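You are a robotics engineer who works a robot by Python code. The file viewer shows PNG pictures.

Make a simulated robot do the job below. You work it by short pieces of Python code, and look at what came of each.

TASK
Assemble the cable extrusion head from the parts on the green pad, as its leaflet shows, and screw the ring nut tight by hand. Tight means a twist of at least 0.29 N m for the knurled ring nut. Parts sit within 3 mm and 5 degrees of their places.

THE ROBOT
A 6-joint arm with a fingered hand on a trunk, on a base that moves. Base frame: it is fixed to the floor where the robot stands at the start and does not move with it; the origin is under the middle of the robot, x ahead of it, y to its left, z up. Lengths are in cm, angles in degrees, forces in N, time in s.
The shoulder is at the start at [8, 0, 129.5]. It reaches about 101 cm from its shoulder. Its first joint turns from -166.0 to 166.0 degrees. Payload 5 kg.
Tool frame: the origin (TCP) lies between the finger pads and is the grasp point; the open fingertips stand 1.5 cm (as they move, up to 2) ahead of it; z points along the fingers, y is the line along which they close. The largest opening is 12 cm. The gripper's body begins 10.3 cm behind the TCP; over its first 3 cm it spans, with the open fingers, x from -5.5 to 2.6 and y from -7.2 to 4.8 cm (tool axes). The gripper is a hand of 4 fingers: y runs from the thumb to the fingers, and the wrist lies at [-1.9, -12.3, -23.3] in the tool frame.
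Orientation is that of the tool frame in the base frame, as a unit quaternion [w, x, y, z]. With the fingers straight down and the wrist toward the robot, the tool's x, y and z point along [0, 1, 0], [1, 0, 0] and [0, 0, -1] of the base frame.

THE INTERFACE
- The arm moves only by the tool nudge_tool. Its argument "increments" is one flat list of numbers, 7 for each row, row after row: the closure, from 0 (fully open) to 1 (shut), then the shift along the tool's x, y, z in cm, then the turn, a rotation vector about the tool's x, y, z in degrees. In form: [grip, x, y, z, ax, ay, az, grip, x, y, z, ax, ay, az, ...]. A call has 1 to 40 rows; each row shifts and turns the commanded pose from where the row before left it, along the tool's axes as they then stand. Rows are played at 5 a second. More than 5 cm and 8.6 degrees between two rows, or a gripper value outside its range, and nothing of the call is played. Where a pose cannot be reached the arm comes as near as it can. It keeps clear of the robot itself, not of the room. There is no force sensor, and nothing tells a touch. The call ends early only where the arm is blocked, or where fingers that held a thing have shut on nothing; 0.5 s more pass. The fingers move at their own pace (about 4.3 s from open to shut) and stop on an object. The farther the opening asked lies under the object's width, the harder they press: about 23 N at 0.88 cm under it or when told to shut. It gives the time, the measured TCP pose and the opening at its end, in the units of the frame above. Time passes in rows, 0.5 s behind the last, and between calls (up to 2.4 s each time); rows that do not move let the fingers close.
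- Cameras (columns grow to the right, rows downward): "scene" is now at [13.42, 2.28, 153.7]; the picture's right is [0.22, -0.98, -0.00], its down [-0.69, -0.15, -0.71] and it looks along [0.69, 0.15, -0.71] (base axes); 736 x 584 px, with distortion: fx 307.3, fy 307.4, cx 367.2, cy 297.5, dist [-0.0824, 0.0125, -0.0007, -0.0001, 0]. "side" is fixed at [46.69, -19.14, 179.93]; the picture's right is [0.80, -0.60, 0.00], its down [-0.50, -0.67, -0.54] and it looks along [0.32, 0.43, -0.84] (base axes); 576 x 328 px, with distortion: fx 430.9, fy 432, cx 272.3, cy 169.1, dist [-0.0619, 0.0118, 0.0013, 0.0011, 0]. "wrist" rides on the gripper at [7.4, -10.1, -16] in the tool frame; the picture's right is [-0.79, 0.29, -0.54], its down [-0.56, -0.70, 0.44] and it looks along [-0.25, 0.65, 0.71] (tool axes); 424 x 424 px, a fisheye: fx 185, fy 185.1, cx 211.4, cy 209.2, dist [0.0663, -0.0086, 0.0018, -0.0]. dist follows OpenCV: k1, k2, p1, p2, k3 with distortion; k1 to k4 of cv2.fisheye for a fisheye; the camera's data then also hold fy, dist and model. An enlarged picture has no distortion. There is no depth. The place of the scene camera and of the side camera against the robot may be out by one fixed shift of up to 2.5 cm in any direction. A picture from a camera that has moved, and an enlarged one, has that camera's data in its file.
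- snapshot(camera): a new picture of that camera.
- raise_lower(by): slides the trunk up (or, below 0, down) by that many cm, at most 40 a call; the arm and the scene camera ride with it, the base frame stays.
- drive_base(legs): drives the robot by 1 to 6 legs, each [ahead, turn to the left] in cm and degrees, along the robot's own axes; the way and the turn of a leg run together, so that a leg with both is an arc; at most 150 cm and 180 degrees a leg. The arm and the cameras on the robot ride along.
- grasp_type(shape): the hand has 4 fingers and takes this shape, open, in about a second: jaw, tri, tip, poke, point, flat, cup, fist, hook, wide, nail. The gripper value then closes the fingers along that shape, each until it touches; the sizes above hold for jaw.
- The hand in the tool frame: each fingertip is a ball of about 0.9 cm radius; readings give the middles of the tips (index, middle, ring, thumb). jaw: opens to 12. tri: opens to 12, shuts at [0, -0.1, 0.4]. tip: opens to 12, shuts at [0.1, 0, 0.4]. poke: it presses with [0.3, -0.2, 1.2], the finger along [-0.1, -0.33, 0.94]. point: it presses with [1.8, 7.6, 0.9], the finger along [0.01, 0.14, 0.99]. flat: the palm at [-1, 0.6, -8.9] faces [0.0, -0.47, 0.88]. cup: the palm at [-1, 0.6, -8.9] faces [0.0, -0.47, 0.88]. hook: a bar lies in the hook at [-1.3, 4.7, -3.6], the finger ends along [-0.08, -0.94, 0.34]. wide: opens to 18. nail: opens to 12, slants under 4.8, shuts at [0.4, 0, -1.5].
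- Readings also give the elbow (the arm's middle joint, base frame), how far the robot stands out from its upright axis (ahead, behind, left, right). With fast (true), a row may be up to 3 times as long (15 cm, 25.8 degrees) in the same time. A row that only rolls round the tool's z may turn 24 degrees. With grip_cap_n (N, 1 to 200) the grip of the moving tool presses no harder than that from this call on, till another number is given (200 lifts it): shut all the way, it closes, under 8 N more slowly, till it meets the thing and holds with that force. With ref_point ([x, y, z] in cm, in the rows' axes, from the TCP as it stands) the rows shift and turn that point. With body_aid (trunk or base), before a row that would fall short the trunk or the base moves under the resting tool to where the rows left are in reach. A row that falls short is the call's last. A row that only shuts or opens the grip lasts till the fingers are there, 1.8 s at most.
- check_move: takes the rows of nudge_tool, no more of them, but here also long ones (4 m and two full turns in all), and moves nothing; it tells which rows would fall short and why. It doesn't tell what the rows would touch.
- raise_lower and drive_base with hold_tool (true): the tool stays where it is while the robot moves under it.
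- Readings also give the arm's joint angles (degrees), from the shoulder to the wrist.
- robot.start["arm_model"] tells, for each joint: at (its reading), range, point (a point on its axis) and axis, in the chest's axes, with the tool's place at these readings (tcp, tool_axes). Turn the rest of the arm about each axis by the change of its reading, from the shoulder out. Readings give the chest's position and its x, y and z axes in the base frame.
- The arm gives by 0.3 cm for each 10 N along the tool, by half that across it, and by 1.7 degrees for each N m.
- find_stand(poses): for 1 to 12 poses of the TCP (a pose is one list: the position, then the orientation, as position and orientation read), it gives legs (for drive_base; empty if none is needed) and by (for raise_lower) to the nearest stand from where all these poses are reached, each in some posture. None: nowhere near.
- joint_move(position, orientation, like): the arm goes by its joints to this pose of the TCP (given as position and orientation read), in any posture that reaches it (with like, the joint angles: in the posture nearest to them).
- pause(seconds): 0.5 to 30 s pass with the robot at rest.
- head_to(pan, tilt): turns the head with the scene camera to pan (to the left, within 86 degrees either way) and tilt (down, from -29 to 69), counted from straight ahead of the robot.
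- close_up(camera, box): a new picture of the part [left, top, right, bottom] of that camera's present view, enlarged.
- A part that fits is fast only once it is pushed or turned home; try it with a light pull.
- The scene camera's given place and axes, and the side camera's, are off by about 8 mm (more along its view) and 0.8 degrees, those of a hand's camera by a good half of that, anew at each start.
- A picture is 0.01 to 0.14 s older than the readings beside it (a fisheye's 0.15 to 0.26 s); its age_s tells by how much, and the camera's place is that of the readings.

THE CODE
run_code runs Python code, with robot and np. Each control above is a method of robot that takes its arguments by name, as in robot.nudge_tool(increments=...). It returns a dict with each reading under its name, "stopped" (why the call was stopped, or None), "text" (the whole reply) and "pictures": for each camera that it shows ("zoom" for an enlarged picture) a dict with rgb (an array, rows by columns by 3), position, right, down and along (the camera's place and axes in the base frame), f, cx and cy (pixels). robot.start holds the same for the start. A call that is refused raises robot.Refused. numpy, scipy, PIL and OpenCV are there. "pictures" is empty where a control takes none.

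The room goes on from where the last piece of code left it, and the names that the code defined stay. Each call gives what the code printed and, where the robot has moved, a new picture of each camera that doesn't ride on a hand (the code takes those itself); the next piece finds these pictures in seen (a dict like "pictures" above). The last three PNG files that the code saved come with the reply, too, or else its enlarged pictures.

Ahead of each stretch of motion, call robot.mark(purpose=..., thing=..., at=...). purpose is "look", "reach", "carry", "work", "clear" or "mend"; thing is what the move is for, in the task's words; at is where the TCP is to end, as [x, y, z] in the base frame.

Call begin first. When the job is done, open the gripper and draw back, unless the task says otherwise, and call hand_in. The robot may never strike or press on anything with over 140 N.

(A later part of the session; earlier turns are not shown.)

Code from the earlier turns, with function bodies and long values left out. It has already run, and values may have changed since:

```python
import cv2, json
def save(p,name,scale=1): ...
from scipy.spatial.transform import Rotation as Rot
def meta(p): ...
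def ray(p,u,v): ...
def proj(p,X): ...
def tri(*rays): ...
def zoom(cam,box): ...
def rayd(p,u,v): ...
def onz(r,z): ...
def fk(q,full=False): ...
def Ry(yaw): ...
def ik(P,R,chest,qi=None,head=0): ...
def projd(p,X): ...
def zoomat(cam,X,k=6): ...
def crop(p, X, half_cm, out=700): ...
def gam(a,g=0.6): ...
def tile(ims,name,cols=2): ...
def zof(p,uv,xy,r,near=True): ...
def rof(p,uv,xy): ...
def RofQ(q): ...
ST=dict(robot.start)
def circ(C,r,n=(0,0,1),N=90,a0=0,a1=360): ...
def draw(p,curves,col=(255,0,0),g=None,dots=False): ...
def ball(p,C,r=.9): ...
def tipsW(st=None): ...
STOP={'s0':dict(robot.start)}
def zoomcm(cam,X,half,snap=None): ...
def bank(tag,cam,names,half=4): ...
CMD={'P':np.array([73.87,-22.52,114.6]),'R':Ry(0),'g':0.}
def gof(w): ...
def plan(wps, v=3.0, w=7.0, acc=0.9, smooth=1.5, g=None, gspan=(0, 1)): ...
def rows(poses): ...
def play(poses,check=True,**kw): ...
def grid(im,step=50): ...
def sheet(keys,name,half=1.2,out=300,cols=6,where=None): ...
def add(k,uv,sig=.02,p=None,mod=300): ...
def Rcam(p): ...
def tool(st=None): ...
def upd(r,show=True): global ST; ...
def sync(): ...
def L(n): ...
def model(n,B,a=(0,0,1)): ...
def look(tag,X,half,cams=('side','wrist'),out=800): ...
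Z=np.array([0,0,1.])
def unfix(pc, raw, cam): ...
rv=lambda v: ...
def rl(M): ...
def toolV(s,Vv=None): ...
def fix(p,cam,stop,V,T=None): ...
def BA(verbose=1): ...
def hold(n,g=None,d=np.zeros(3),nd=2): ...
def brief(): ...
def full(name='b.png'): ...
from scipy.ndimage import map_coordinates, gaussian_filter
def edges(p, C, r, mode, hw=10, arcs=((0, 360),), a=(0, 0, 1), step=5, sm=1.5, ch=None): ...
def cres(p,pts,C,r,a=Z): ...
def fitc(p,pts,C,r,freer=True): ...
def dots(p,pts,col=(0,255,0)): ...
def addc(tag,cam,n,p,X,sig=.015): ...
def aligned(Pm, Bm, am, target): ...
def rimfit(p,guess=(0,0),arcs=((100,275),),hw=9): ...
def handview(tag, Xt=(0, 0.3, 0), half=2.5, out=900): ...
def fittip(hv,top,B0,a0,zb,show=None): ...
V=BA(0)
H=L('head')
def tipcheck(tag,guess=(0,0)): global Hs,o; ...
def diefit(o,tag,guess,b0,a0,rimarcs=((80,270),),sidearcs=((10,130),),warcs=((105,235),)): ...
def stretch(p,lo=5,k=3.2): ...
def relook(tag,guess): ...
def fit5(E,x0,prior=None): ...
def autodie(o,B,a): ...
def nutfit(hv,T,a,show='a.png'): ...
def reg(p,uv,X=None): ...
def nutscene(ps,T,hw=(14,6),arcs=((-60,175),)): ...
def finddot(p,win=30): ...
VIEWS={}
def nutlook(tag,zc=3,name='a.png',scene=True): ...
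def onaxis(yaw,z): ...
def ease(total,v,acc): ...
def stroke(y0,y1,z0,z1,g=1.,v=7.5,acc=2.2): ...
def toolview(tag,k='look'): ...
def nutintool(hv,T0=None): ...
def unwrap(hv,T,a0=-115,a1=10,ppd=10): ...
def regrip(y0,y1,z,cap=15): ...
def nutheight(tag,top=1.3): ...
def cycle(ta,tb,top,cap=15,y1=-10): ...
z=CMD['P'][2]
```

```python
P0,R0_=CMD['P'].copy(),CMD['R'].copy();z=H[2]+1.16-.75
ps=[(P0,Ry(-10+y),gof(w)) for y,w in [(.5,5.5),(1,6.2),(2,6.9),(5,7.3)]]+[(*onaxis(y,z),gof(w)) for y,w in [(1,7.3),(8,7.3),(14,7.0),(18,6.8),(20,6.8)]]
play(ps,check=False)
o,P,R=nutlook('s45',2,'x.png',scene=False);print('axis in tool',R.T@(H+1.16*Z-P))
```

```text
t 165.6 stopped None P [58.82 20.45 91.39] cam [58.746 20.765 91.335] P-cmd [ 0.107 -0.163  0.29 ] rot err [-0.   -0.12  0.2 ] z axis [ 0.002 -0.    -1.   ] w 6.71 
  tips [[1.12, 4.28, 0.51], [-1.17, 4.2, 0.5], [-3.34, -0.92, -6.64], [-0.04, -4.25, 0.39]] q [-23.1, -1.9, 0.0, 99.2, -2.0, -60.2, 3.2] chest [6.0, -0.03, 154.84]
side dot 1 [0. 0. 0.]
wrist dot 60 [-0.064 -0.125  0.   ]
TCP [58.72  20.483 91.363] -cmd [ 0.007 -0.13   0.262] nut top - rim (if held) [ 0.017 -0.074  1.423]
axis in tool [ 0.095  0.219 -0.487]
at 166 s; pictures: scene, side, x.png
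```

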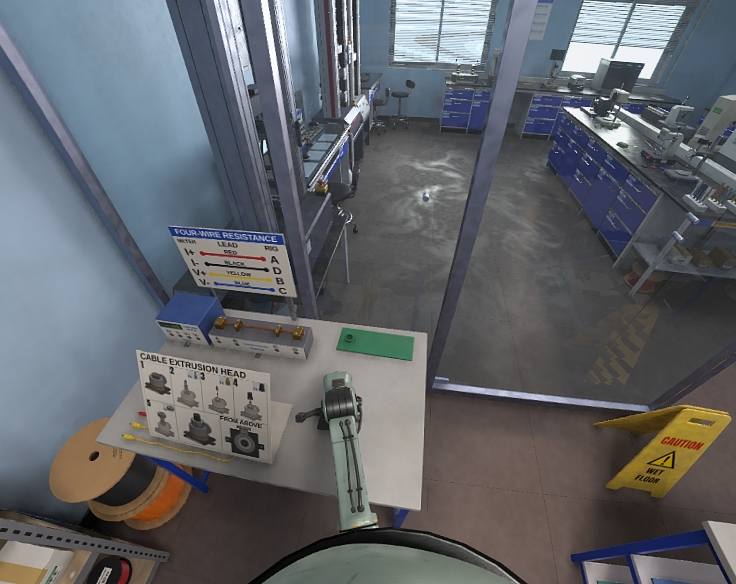

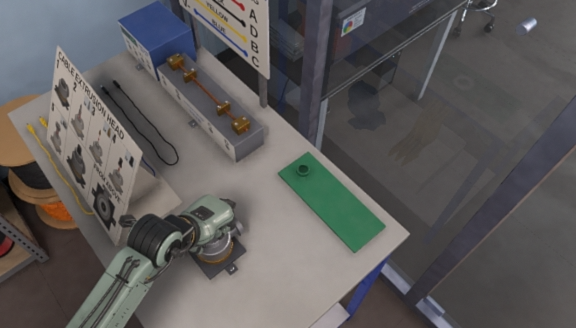

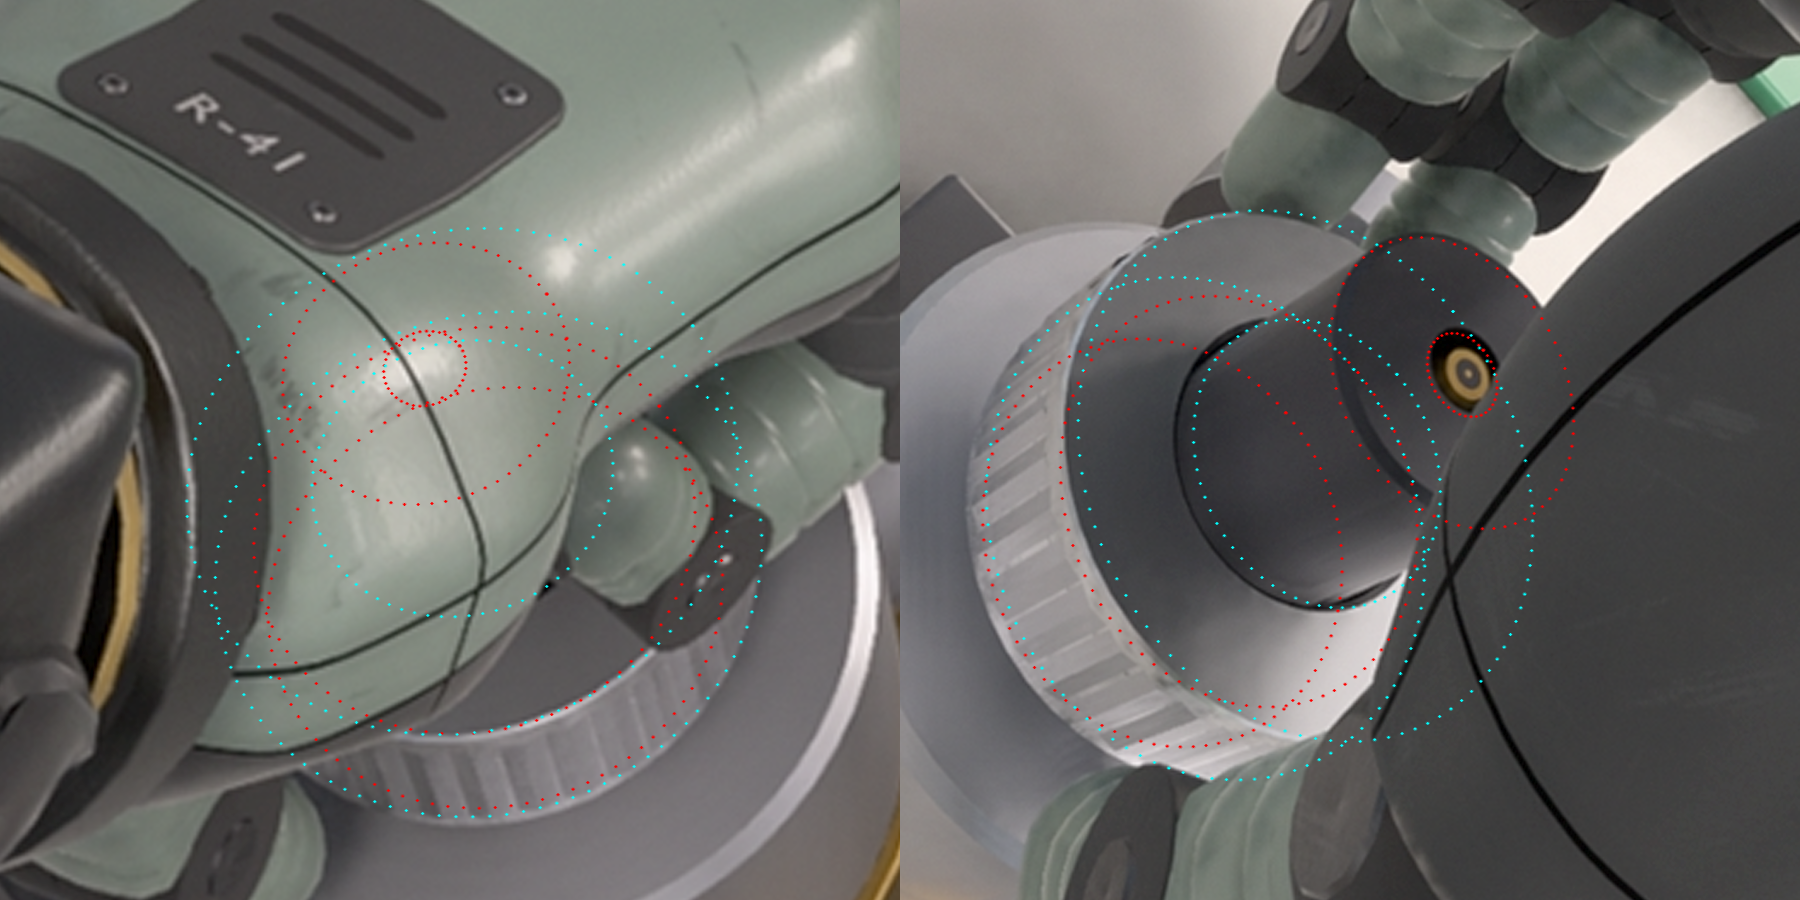

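```python
CMD['P']=CMD['P']+np.array([0,-.1,.24])
P0=CMD['P'].copy();P1,R1=onaxis(20,z)
play([(P0+(P1-P0)*t,R1,gof(w)) for t,w in [(.7,6.4),(1,6.0),(1,5.6),(1,0),(1,0)]],check=False,grip_cap_n=200)
o,P,R=nutlook('s46',2,'x.png',scene=False);FAR={'s46':zoom('wrist',[230,20,370,160])}
play(stroke(20,13,z,z,v=2,acc=1),check=False)
o,P,R=nutlook('s47',2,'x.png',scene=False);FAR['s47']=zoom('wrist',[230,20,370,160])
def sideunwrap(tag):
    p=VIEWS[tag][0]['side'];th=np.radians(np.arange(-165,-40,.1));hh=np.linspace(1.4,-1.4,84)
    X=H+np.stack([3.0*np.cos(th)[None]+0*hh[:,None],3.0*np.sin(th)[None]+0*hh[:,None],hh[:,None]+0*th[None]],-1)
    uv=proj(p,X).astype(np.float32);im=cv2.remap(p['rgb'],uv[...,0],uv[...,1],cv2.INTER_CUBIC).astype(float).mean(2)
    m=gaussian_filter(im,(3,60));im=np.clip(128+(im-m)*7,0,255).astype(np.uint8);im=np.stack([im]*3,-1);im[:4,::100]=(255,0,0);return im
def farrot(a,b):
    pa,pb=FAR[a],FAR[b];sf=cv2.SIFT_create();ka,da=sf.detectAndCompute(cv2.cvtColor(pa['rgb'],cv2.COLOR_RGB2GRAY),None);kb,db=sf.detectAndCompute(cv2.cvtColor(pb['rgb'],cv2.COLOR_RGB2GRAY),None)
    ms=[m for m,n in cv2.BFMatcher().knnMatch(da,db,k=2) if m.distance<.7*n.distance]
    un=lambda p,uv:(lambda d:d/np.linalg.norm(d))(np.array([(uv[0]-p['cx'])/p['f'],(uv[1]-p['cy'])/p['f'],1]))
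    A=np.array([un(pa,ka[m.queryIdx].pt) for m in ms]);B=np.array([un(pb,kb[m.trainIdx].pt) for m in ms]);k=np.ones(len(A),bool)
    for it in range(8):
        Q=Rot.align_vectors(A[k],B[k])[0];e=np.linalg.norm(Q.apply(B)-A,axis=1);k=e<=max(np.median(e)*2,1e-3)
    return Rcam(pa)@np.degrees(Q.as_rotvec()),k.sum()
print('hand turned (far view)',farrot('s46','s47'),'by readings',rl(tool(STOP['s47'])[1]@tool(STOP['s46'])[1].T),rl(RofQ(STOP['s47']['orientation'])@RofQ(STOP['s46']['orientation']).T))
tile([sideunwrap(t) for t in ('s44','s45','s46','s47')]+[nutheight(t,1.16) for t in ('s45','s46','s47')],'a.png',1)
```

```text
t 167.9 stopped None P [58.7  20.64 91.12] cam [58.648 20.85  91.127] P-cmd [-0.013  0.027  0.02 ] rot err [ 0.04 -0.14  0.12] z axis [ 0.002  0.001 -1.   ] w 4.96 
  tips [[1.13, 3.45, 0.57], [-1.19, 3.53, 0.45], [-3.32, -0.75, -7.41], [-0.01, -3.43, 0.36]] q [-23.5, -1.9, 0.0, 98.9, -2.3, -59.9, 3.8] chest [5.98, -0.01, 154.84]
side dot 1 [0. 0. 0.]
wrist dot 19 [-0.005 -0.034  0.   ]
TCP [58.669 20.711 91.124] -cmd [-0.044  0.098  0.023] nut top - rim (if held) [-0.034  0.153  1.184]
t 169.6 stopped None P [58.54 20.75 91.11] cam [58.77  20.831 91.207] P-cmd [-0.166  0.115  0.01 ] rot err [ 0.07 -0.21  1.03] z axis [ 0.004  0.001 -1.   ] w 4.83 
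  tips [[1.37, 3.38, 0.5], [-1.09, 3.7, 0.61], [-3.39, -0.54, -7.79], [-0.31, -3.42, 0.31]] q [-25.7, -1.9, 0.0, 98.9, -8.1, -60.7, 13.3] chest [5.95, 0.11, 154.91]
side dot 0 [0. 0. 0.]
wrist dot 12 [-0.024  0.05   0.   ]
TCP [58.631 20.841 91.159] -cmd [-0.075  0.206  0.058] nut top - rim (if held) [-0.064  0.262  1.219]
hand turned (far view) (array([-0.097,  0.17 , -5.902]), np.int64(99)) by readings [ 0.045 -0.062 -6.09 ] [ 0.009  0.001 -6.141]
s45 nut in tool [ 0.131  0.211 -0.487] nut top over rim 1.124 [0.01, 0.01]
s46 nut in tool [-0.113  0.188 -0.726] nut top over rim 1.142 [0.01, 0.01]
s47 nut in tool [-0.218  0.214 -0.691] nut top over rim 1.141 [0.01, 0.01]
at 170 s; pictures: scene, side, x.png, a.png
```

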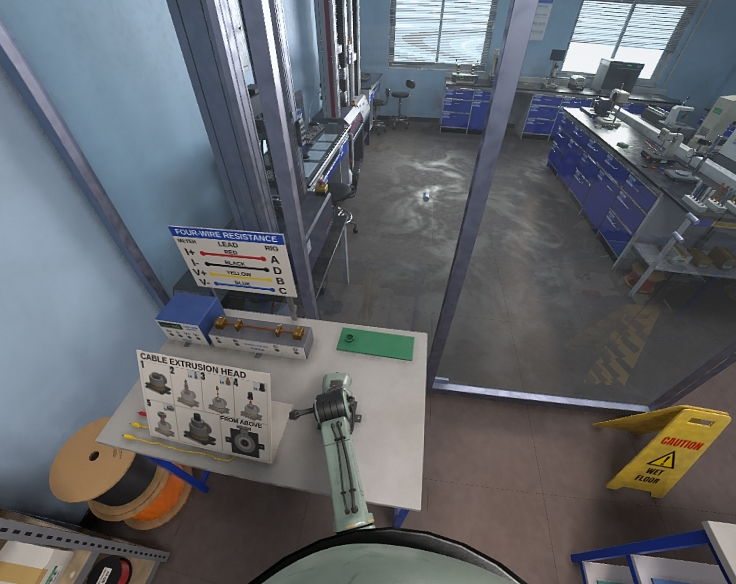

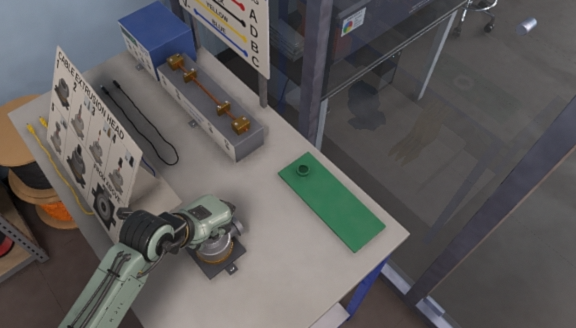

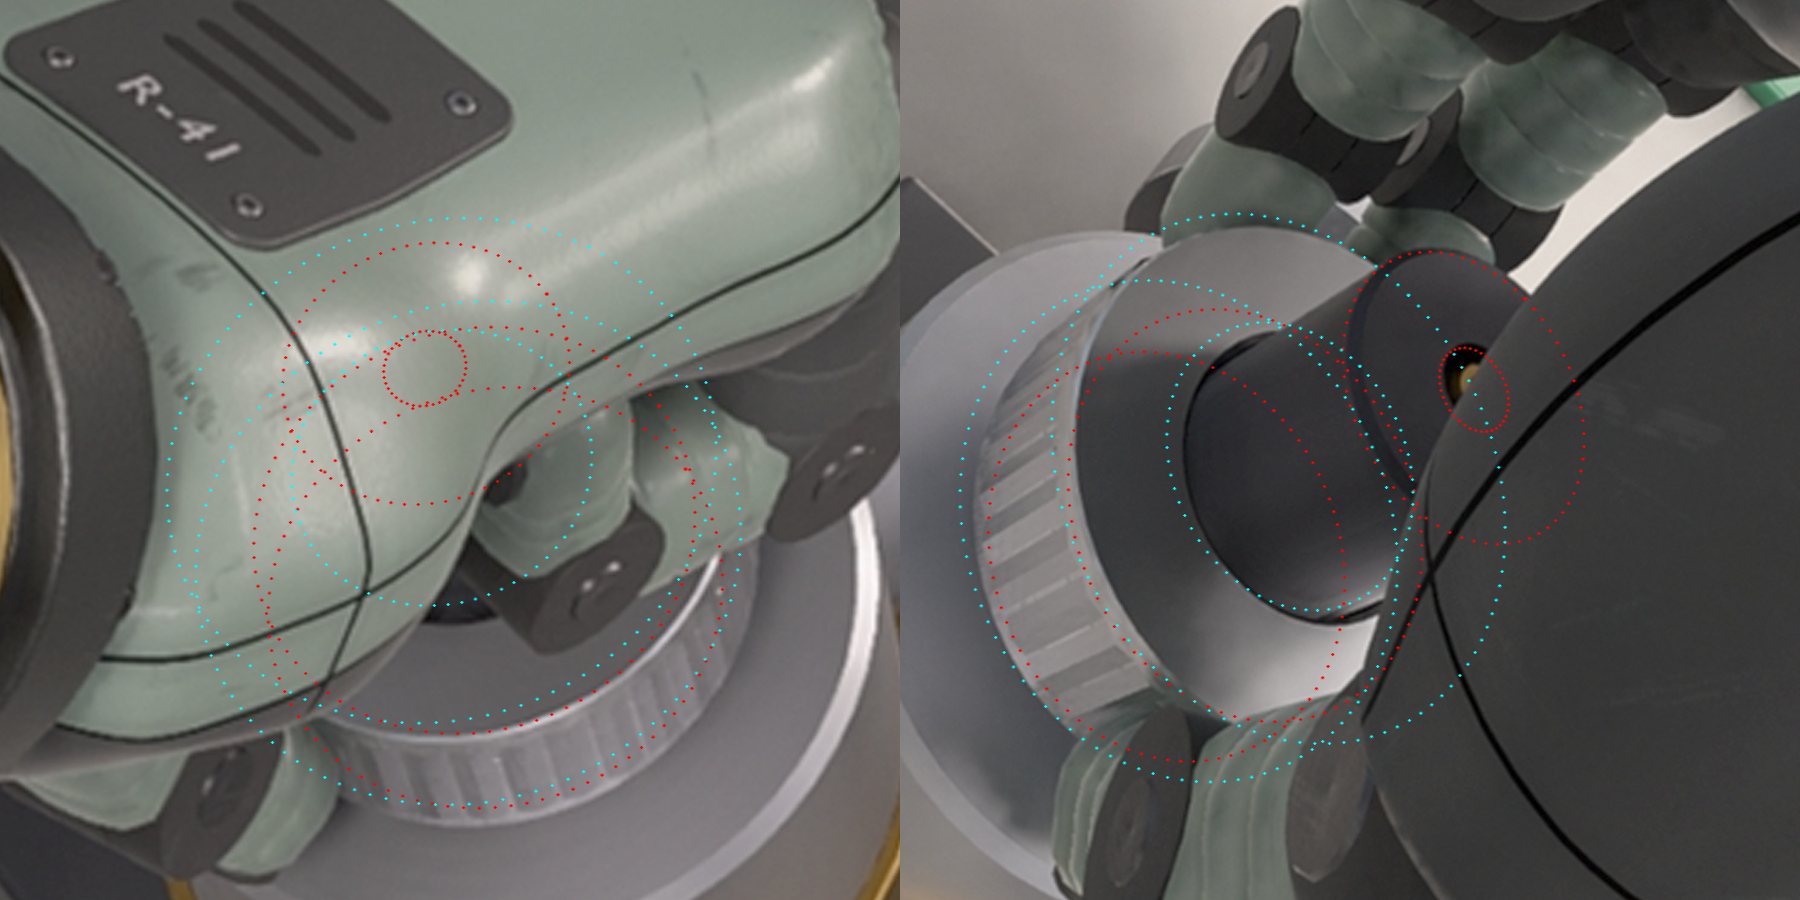

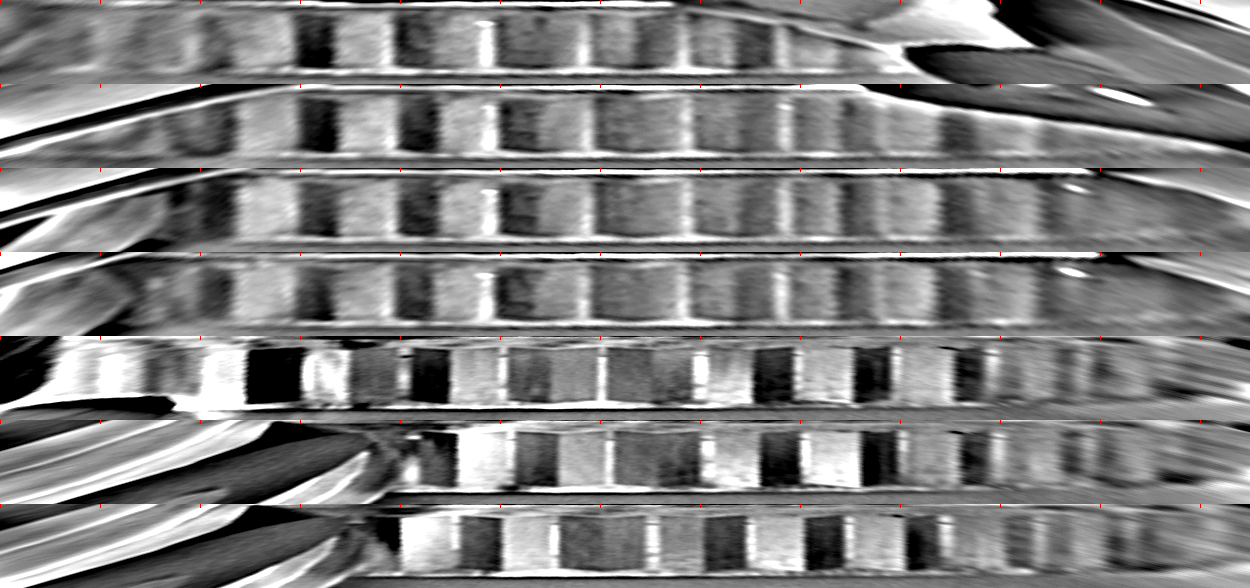

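```python
robot.mark(purpose='clear',thing='knurled ring nut, tight on the head',at=[60,-2,106])
P0=CMD['P'].copy()
ps=[(P0,Ry(13+y),gof(w)) for y,w in [(.4,5.5),(.8,6.2),(1,6.9),(1,7.6)]]
keep=dict(CMD);CMD.update(R=Ry(14),g=gof(7.6))
ps+=plan([(P0+8*Z,Ry(14)),(np.array([60,-2,106.]),Ry(0))],v=2.6,acc=.5,smooth=1.5,g=0.,gspan=(0,.7));CMD.update(keep)
play(ps)
oe=look('end',H+.5*Z,6,('scene','side'),900)
tile([gam(p['rgb'],.8) for p in oe.values()],'a.png')
oe=look('end',H+1.8*Z,4,('scene','side'),900)
tile([draw(draw(p,model('die',H-.65*Z)[3:],g=.8,dots=True),model('nut',H+(1.15-2.43)*Z),(0,255,255),dots=True) for p in oe.values()],'b.png')
```

```text
check: every row is in reach
fingertips at the last pose, as now bent (base frame): [[63.5, -0.8, 105.5], [63.7, -3.2, 105.5], [59.6, -5.5, 113.8], [56.7, -2.4, 105.7]]
t 174.5 stopped None P [ 60.2   -2.16 106.06] cam [ 60.219  -2.037 105.899] P-cmd [ 0.2  -0.16  0.06] rot err [ 0.29 -0.14  0.24] z axis [ 0.002  0.005 -1.   ] w 11.28 
  tips [[1.24, 6.78, 0.36], [-1.1, 6.97, 0.54], [-3.3, -0.92, -6.61], [0.0, -6.87, 0.15]] q [7.0, -0.7, 0.0, 123.4, 4.6, -85.7, -6.0] chest [6.16, -0.09, 154.96]
at 176 s; pictures: scene, side, a.png, b.png
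```

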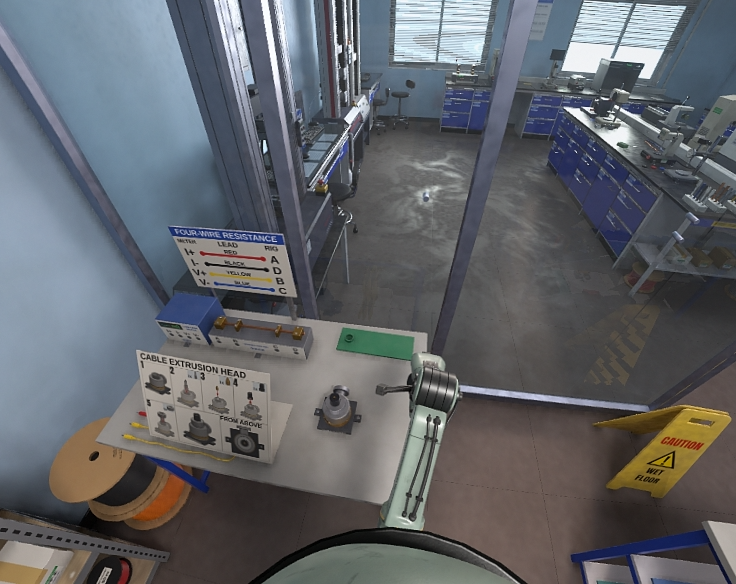

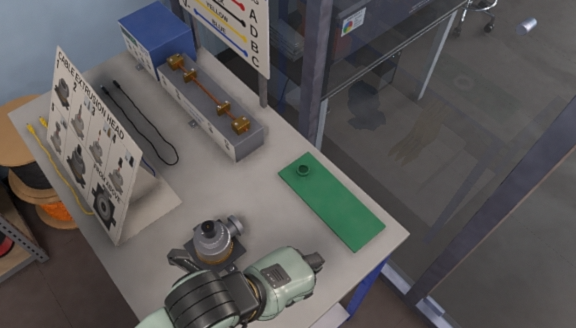

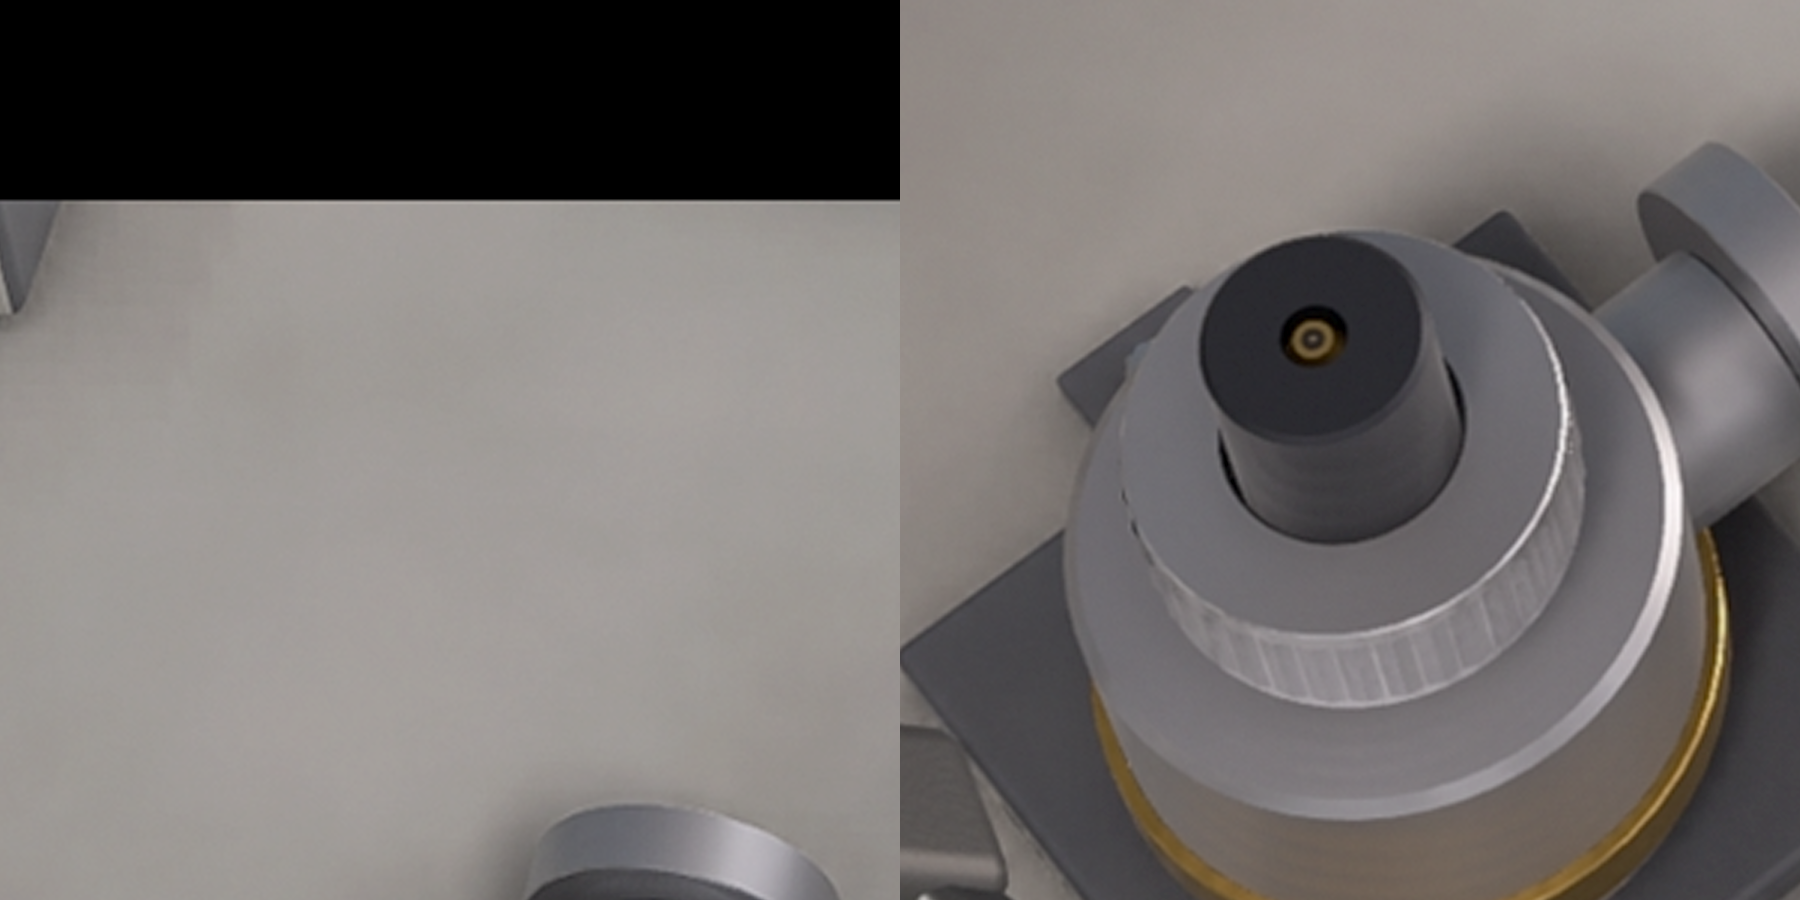

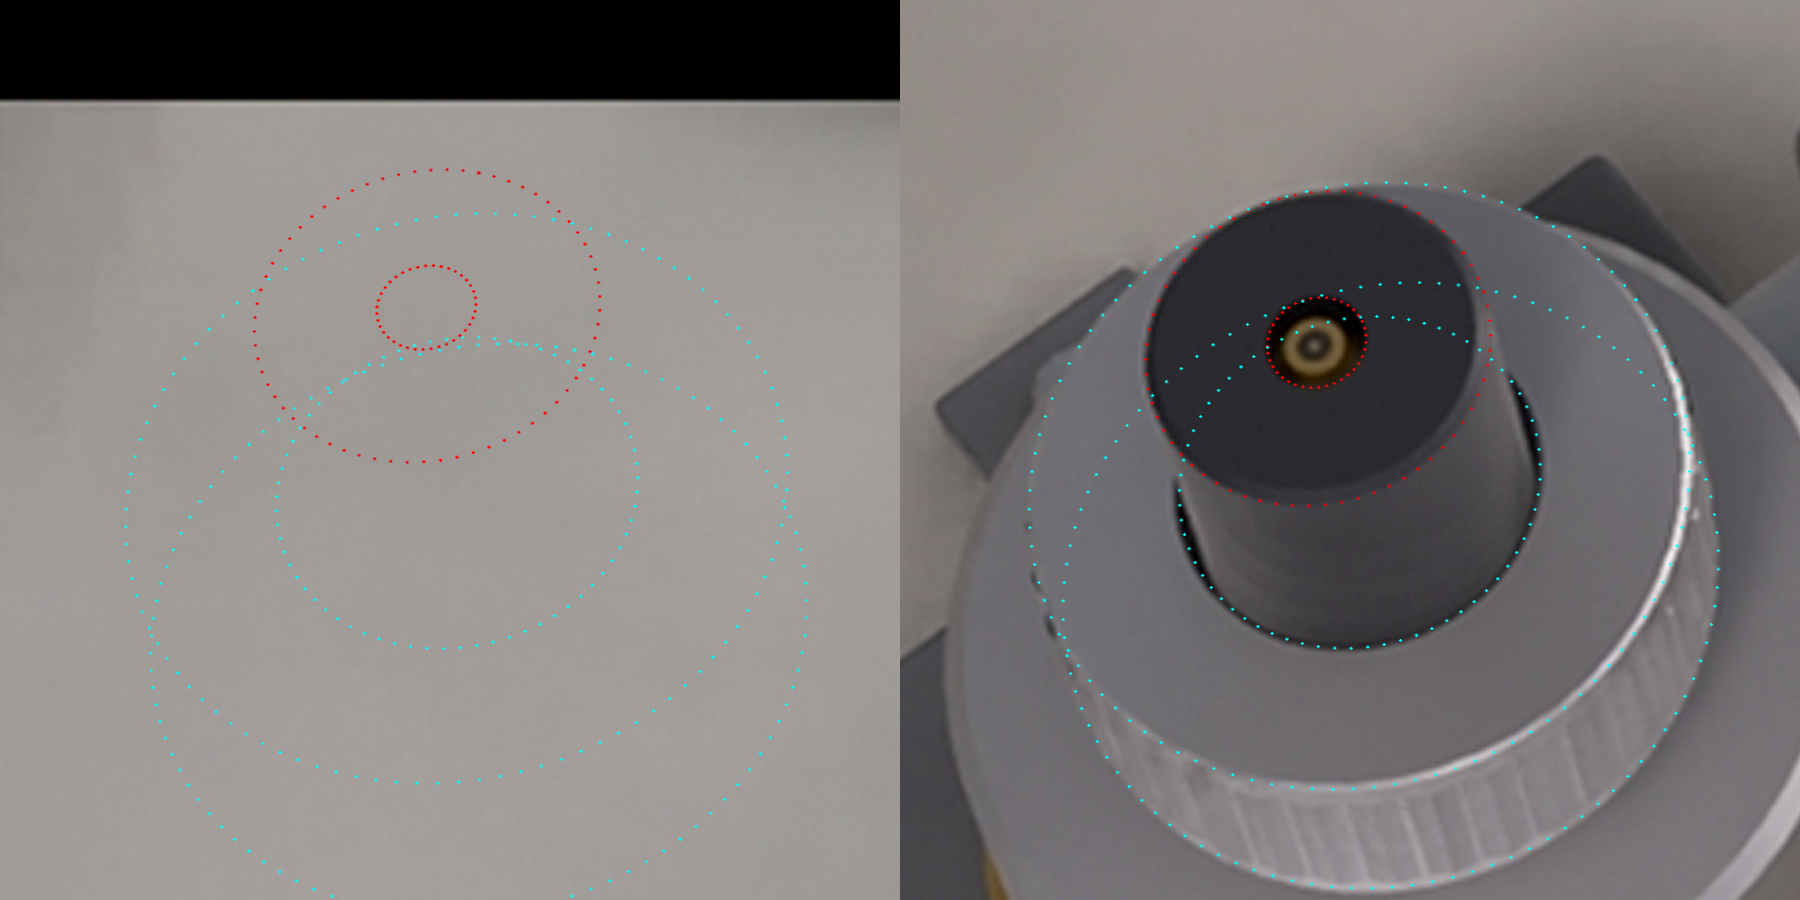

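```python
o,P,R=nutlook('end2',2,'x.png',scene=False)
tile([sideunwrap(t) for t in ('s45','s47','end2')],'b.png',1)
ims=[crop(fix(zoomcm(c,H+[.3,.3,0],7),c,'end2',V),H+.5*Z,6,900) for c in ('scene','wrist')]
tile([draw(draw(p,model('die',H-.65*Z)[3:],g=.8,dots=True),model('nut',H+(1.15-2.43)*Z),(0,255,255),dots=True) for p in ims],'a.png')
```

```text
side dot 36 [0. 0. 0.]
wrist dot 44 [-0.008 -0.059  0.   ]
TCP [ 60.201  -2.157 105.98 ] -cmd [ 0.201 -0.157 -0.02 ] nut top - rim (if held) [  1.518 -22.788  16.04 ]
at 179 s; pictures: x.png, b.png, a.png
```

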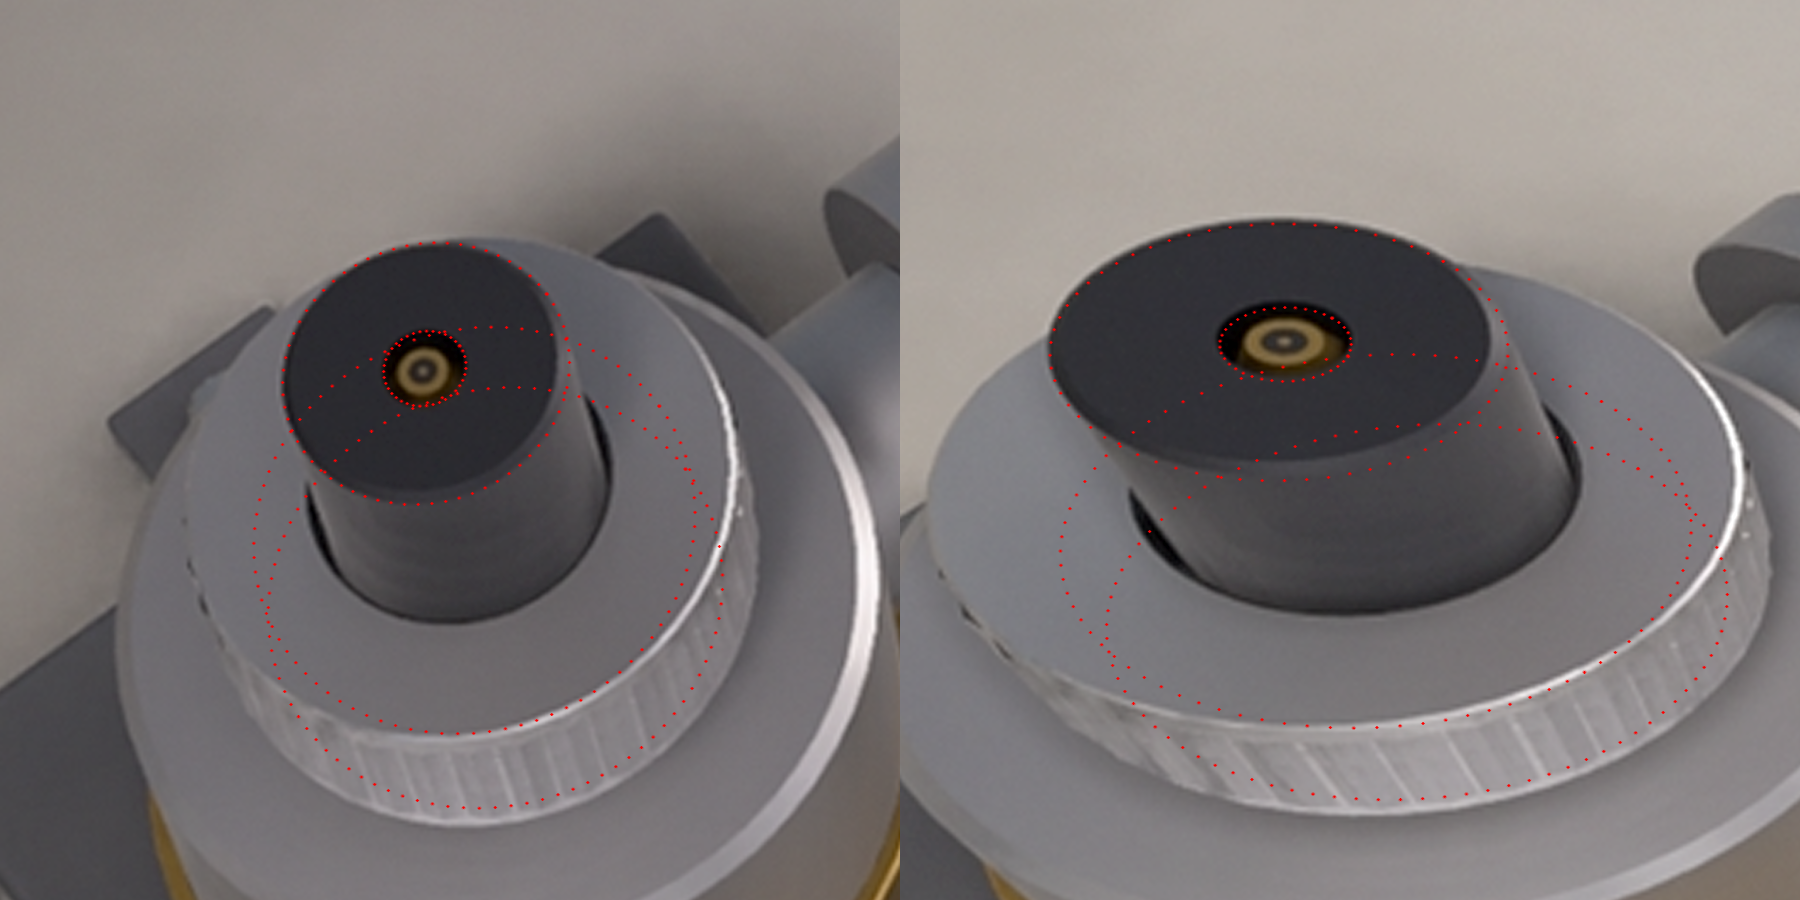

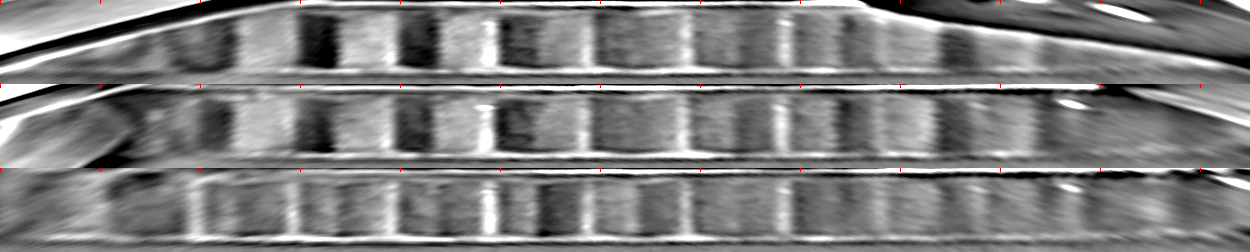

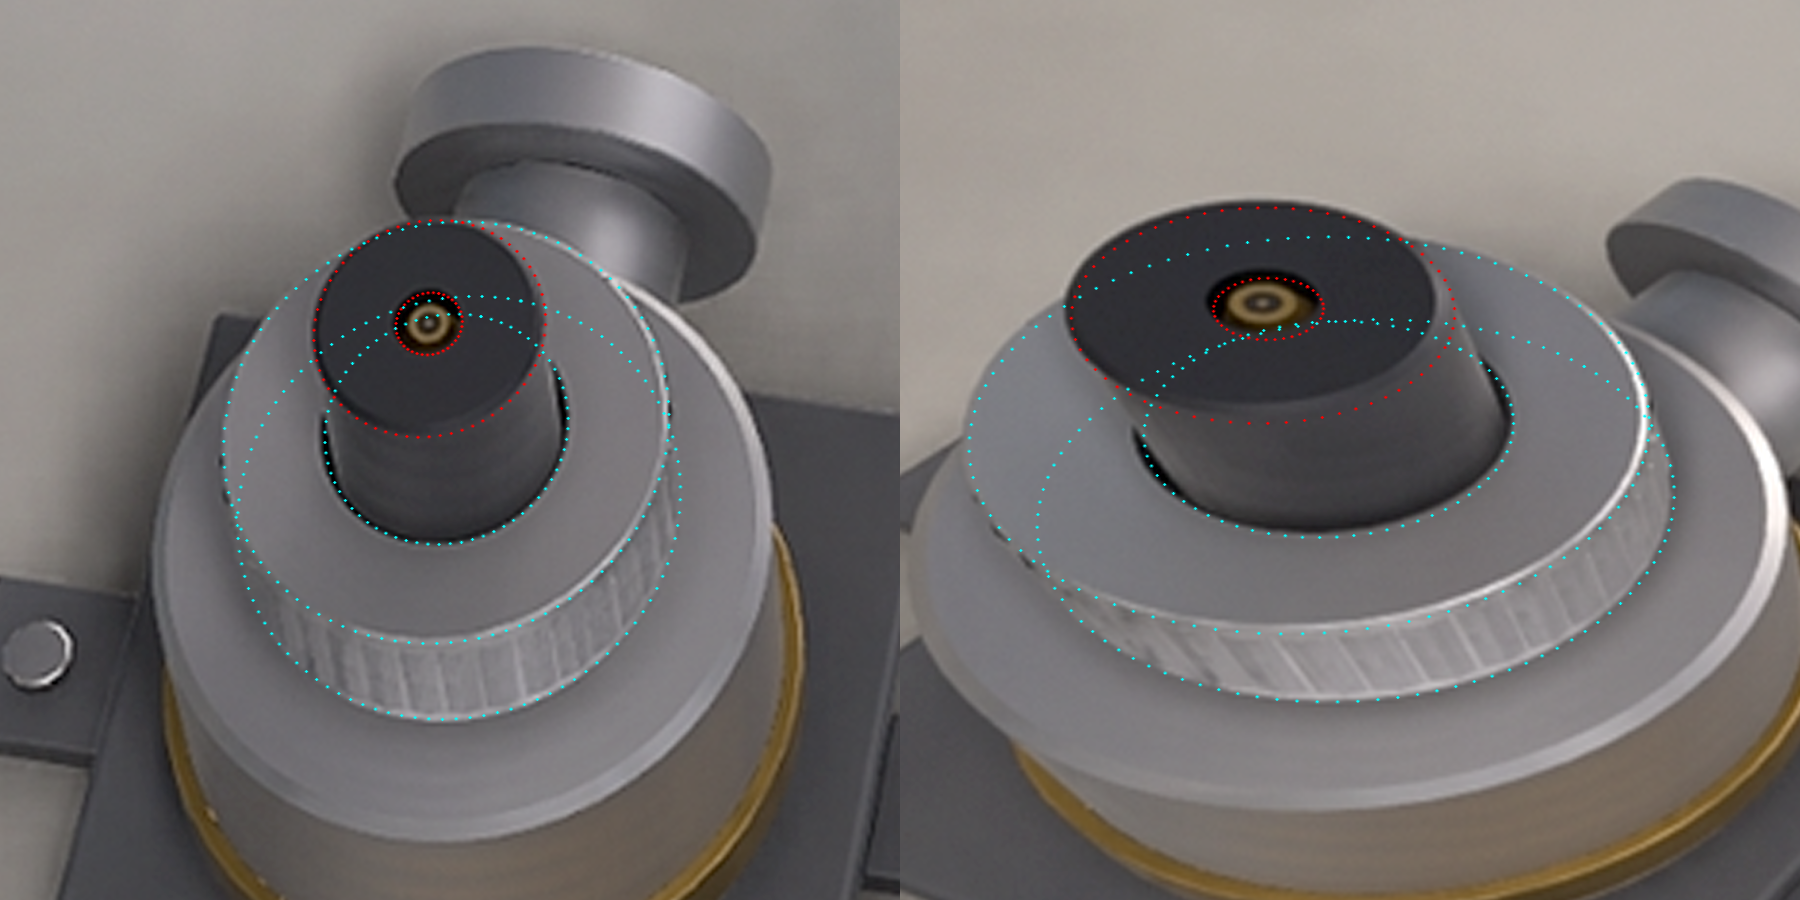

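Request:
hand_in()

```text
Handed in.
```

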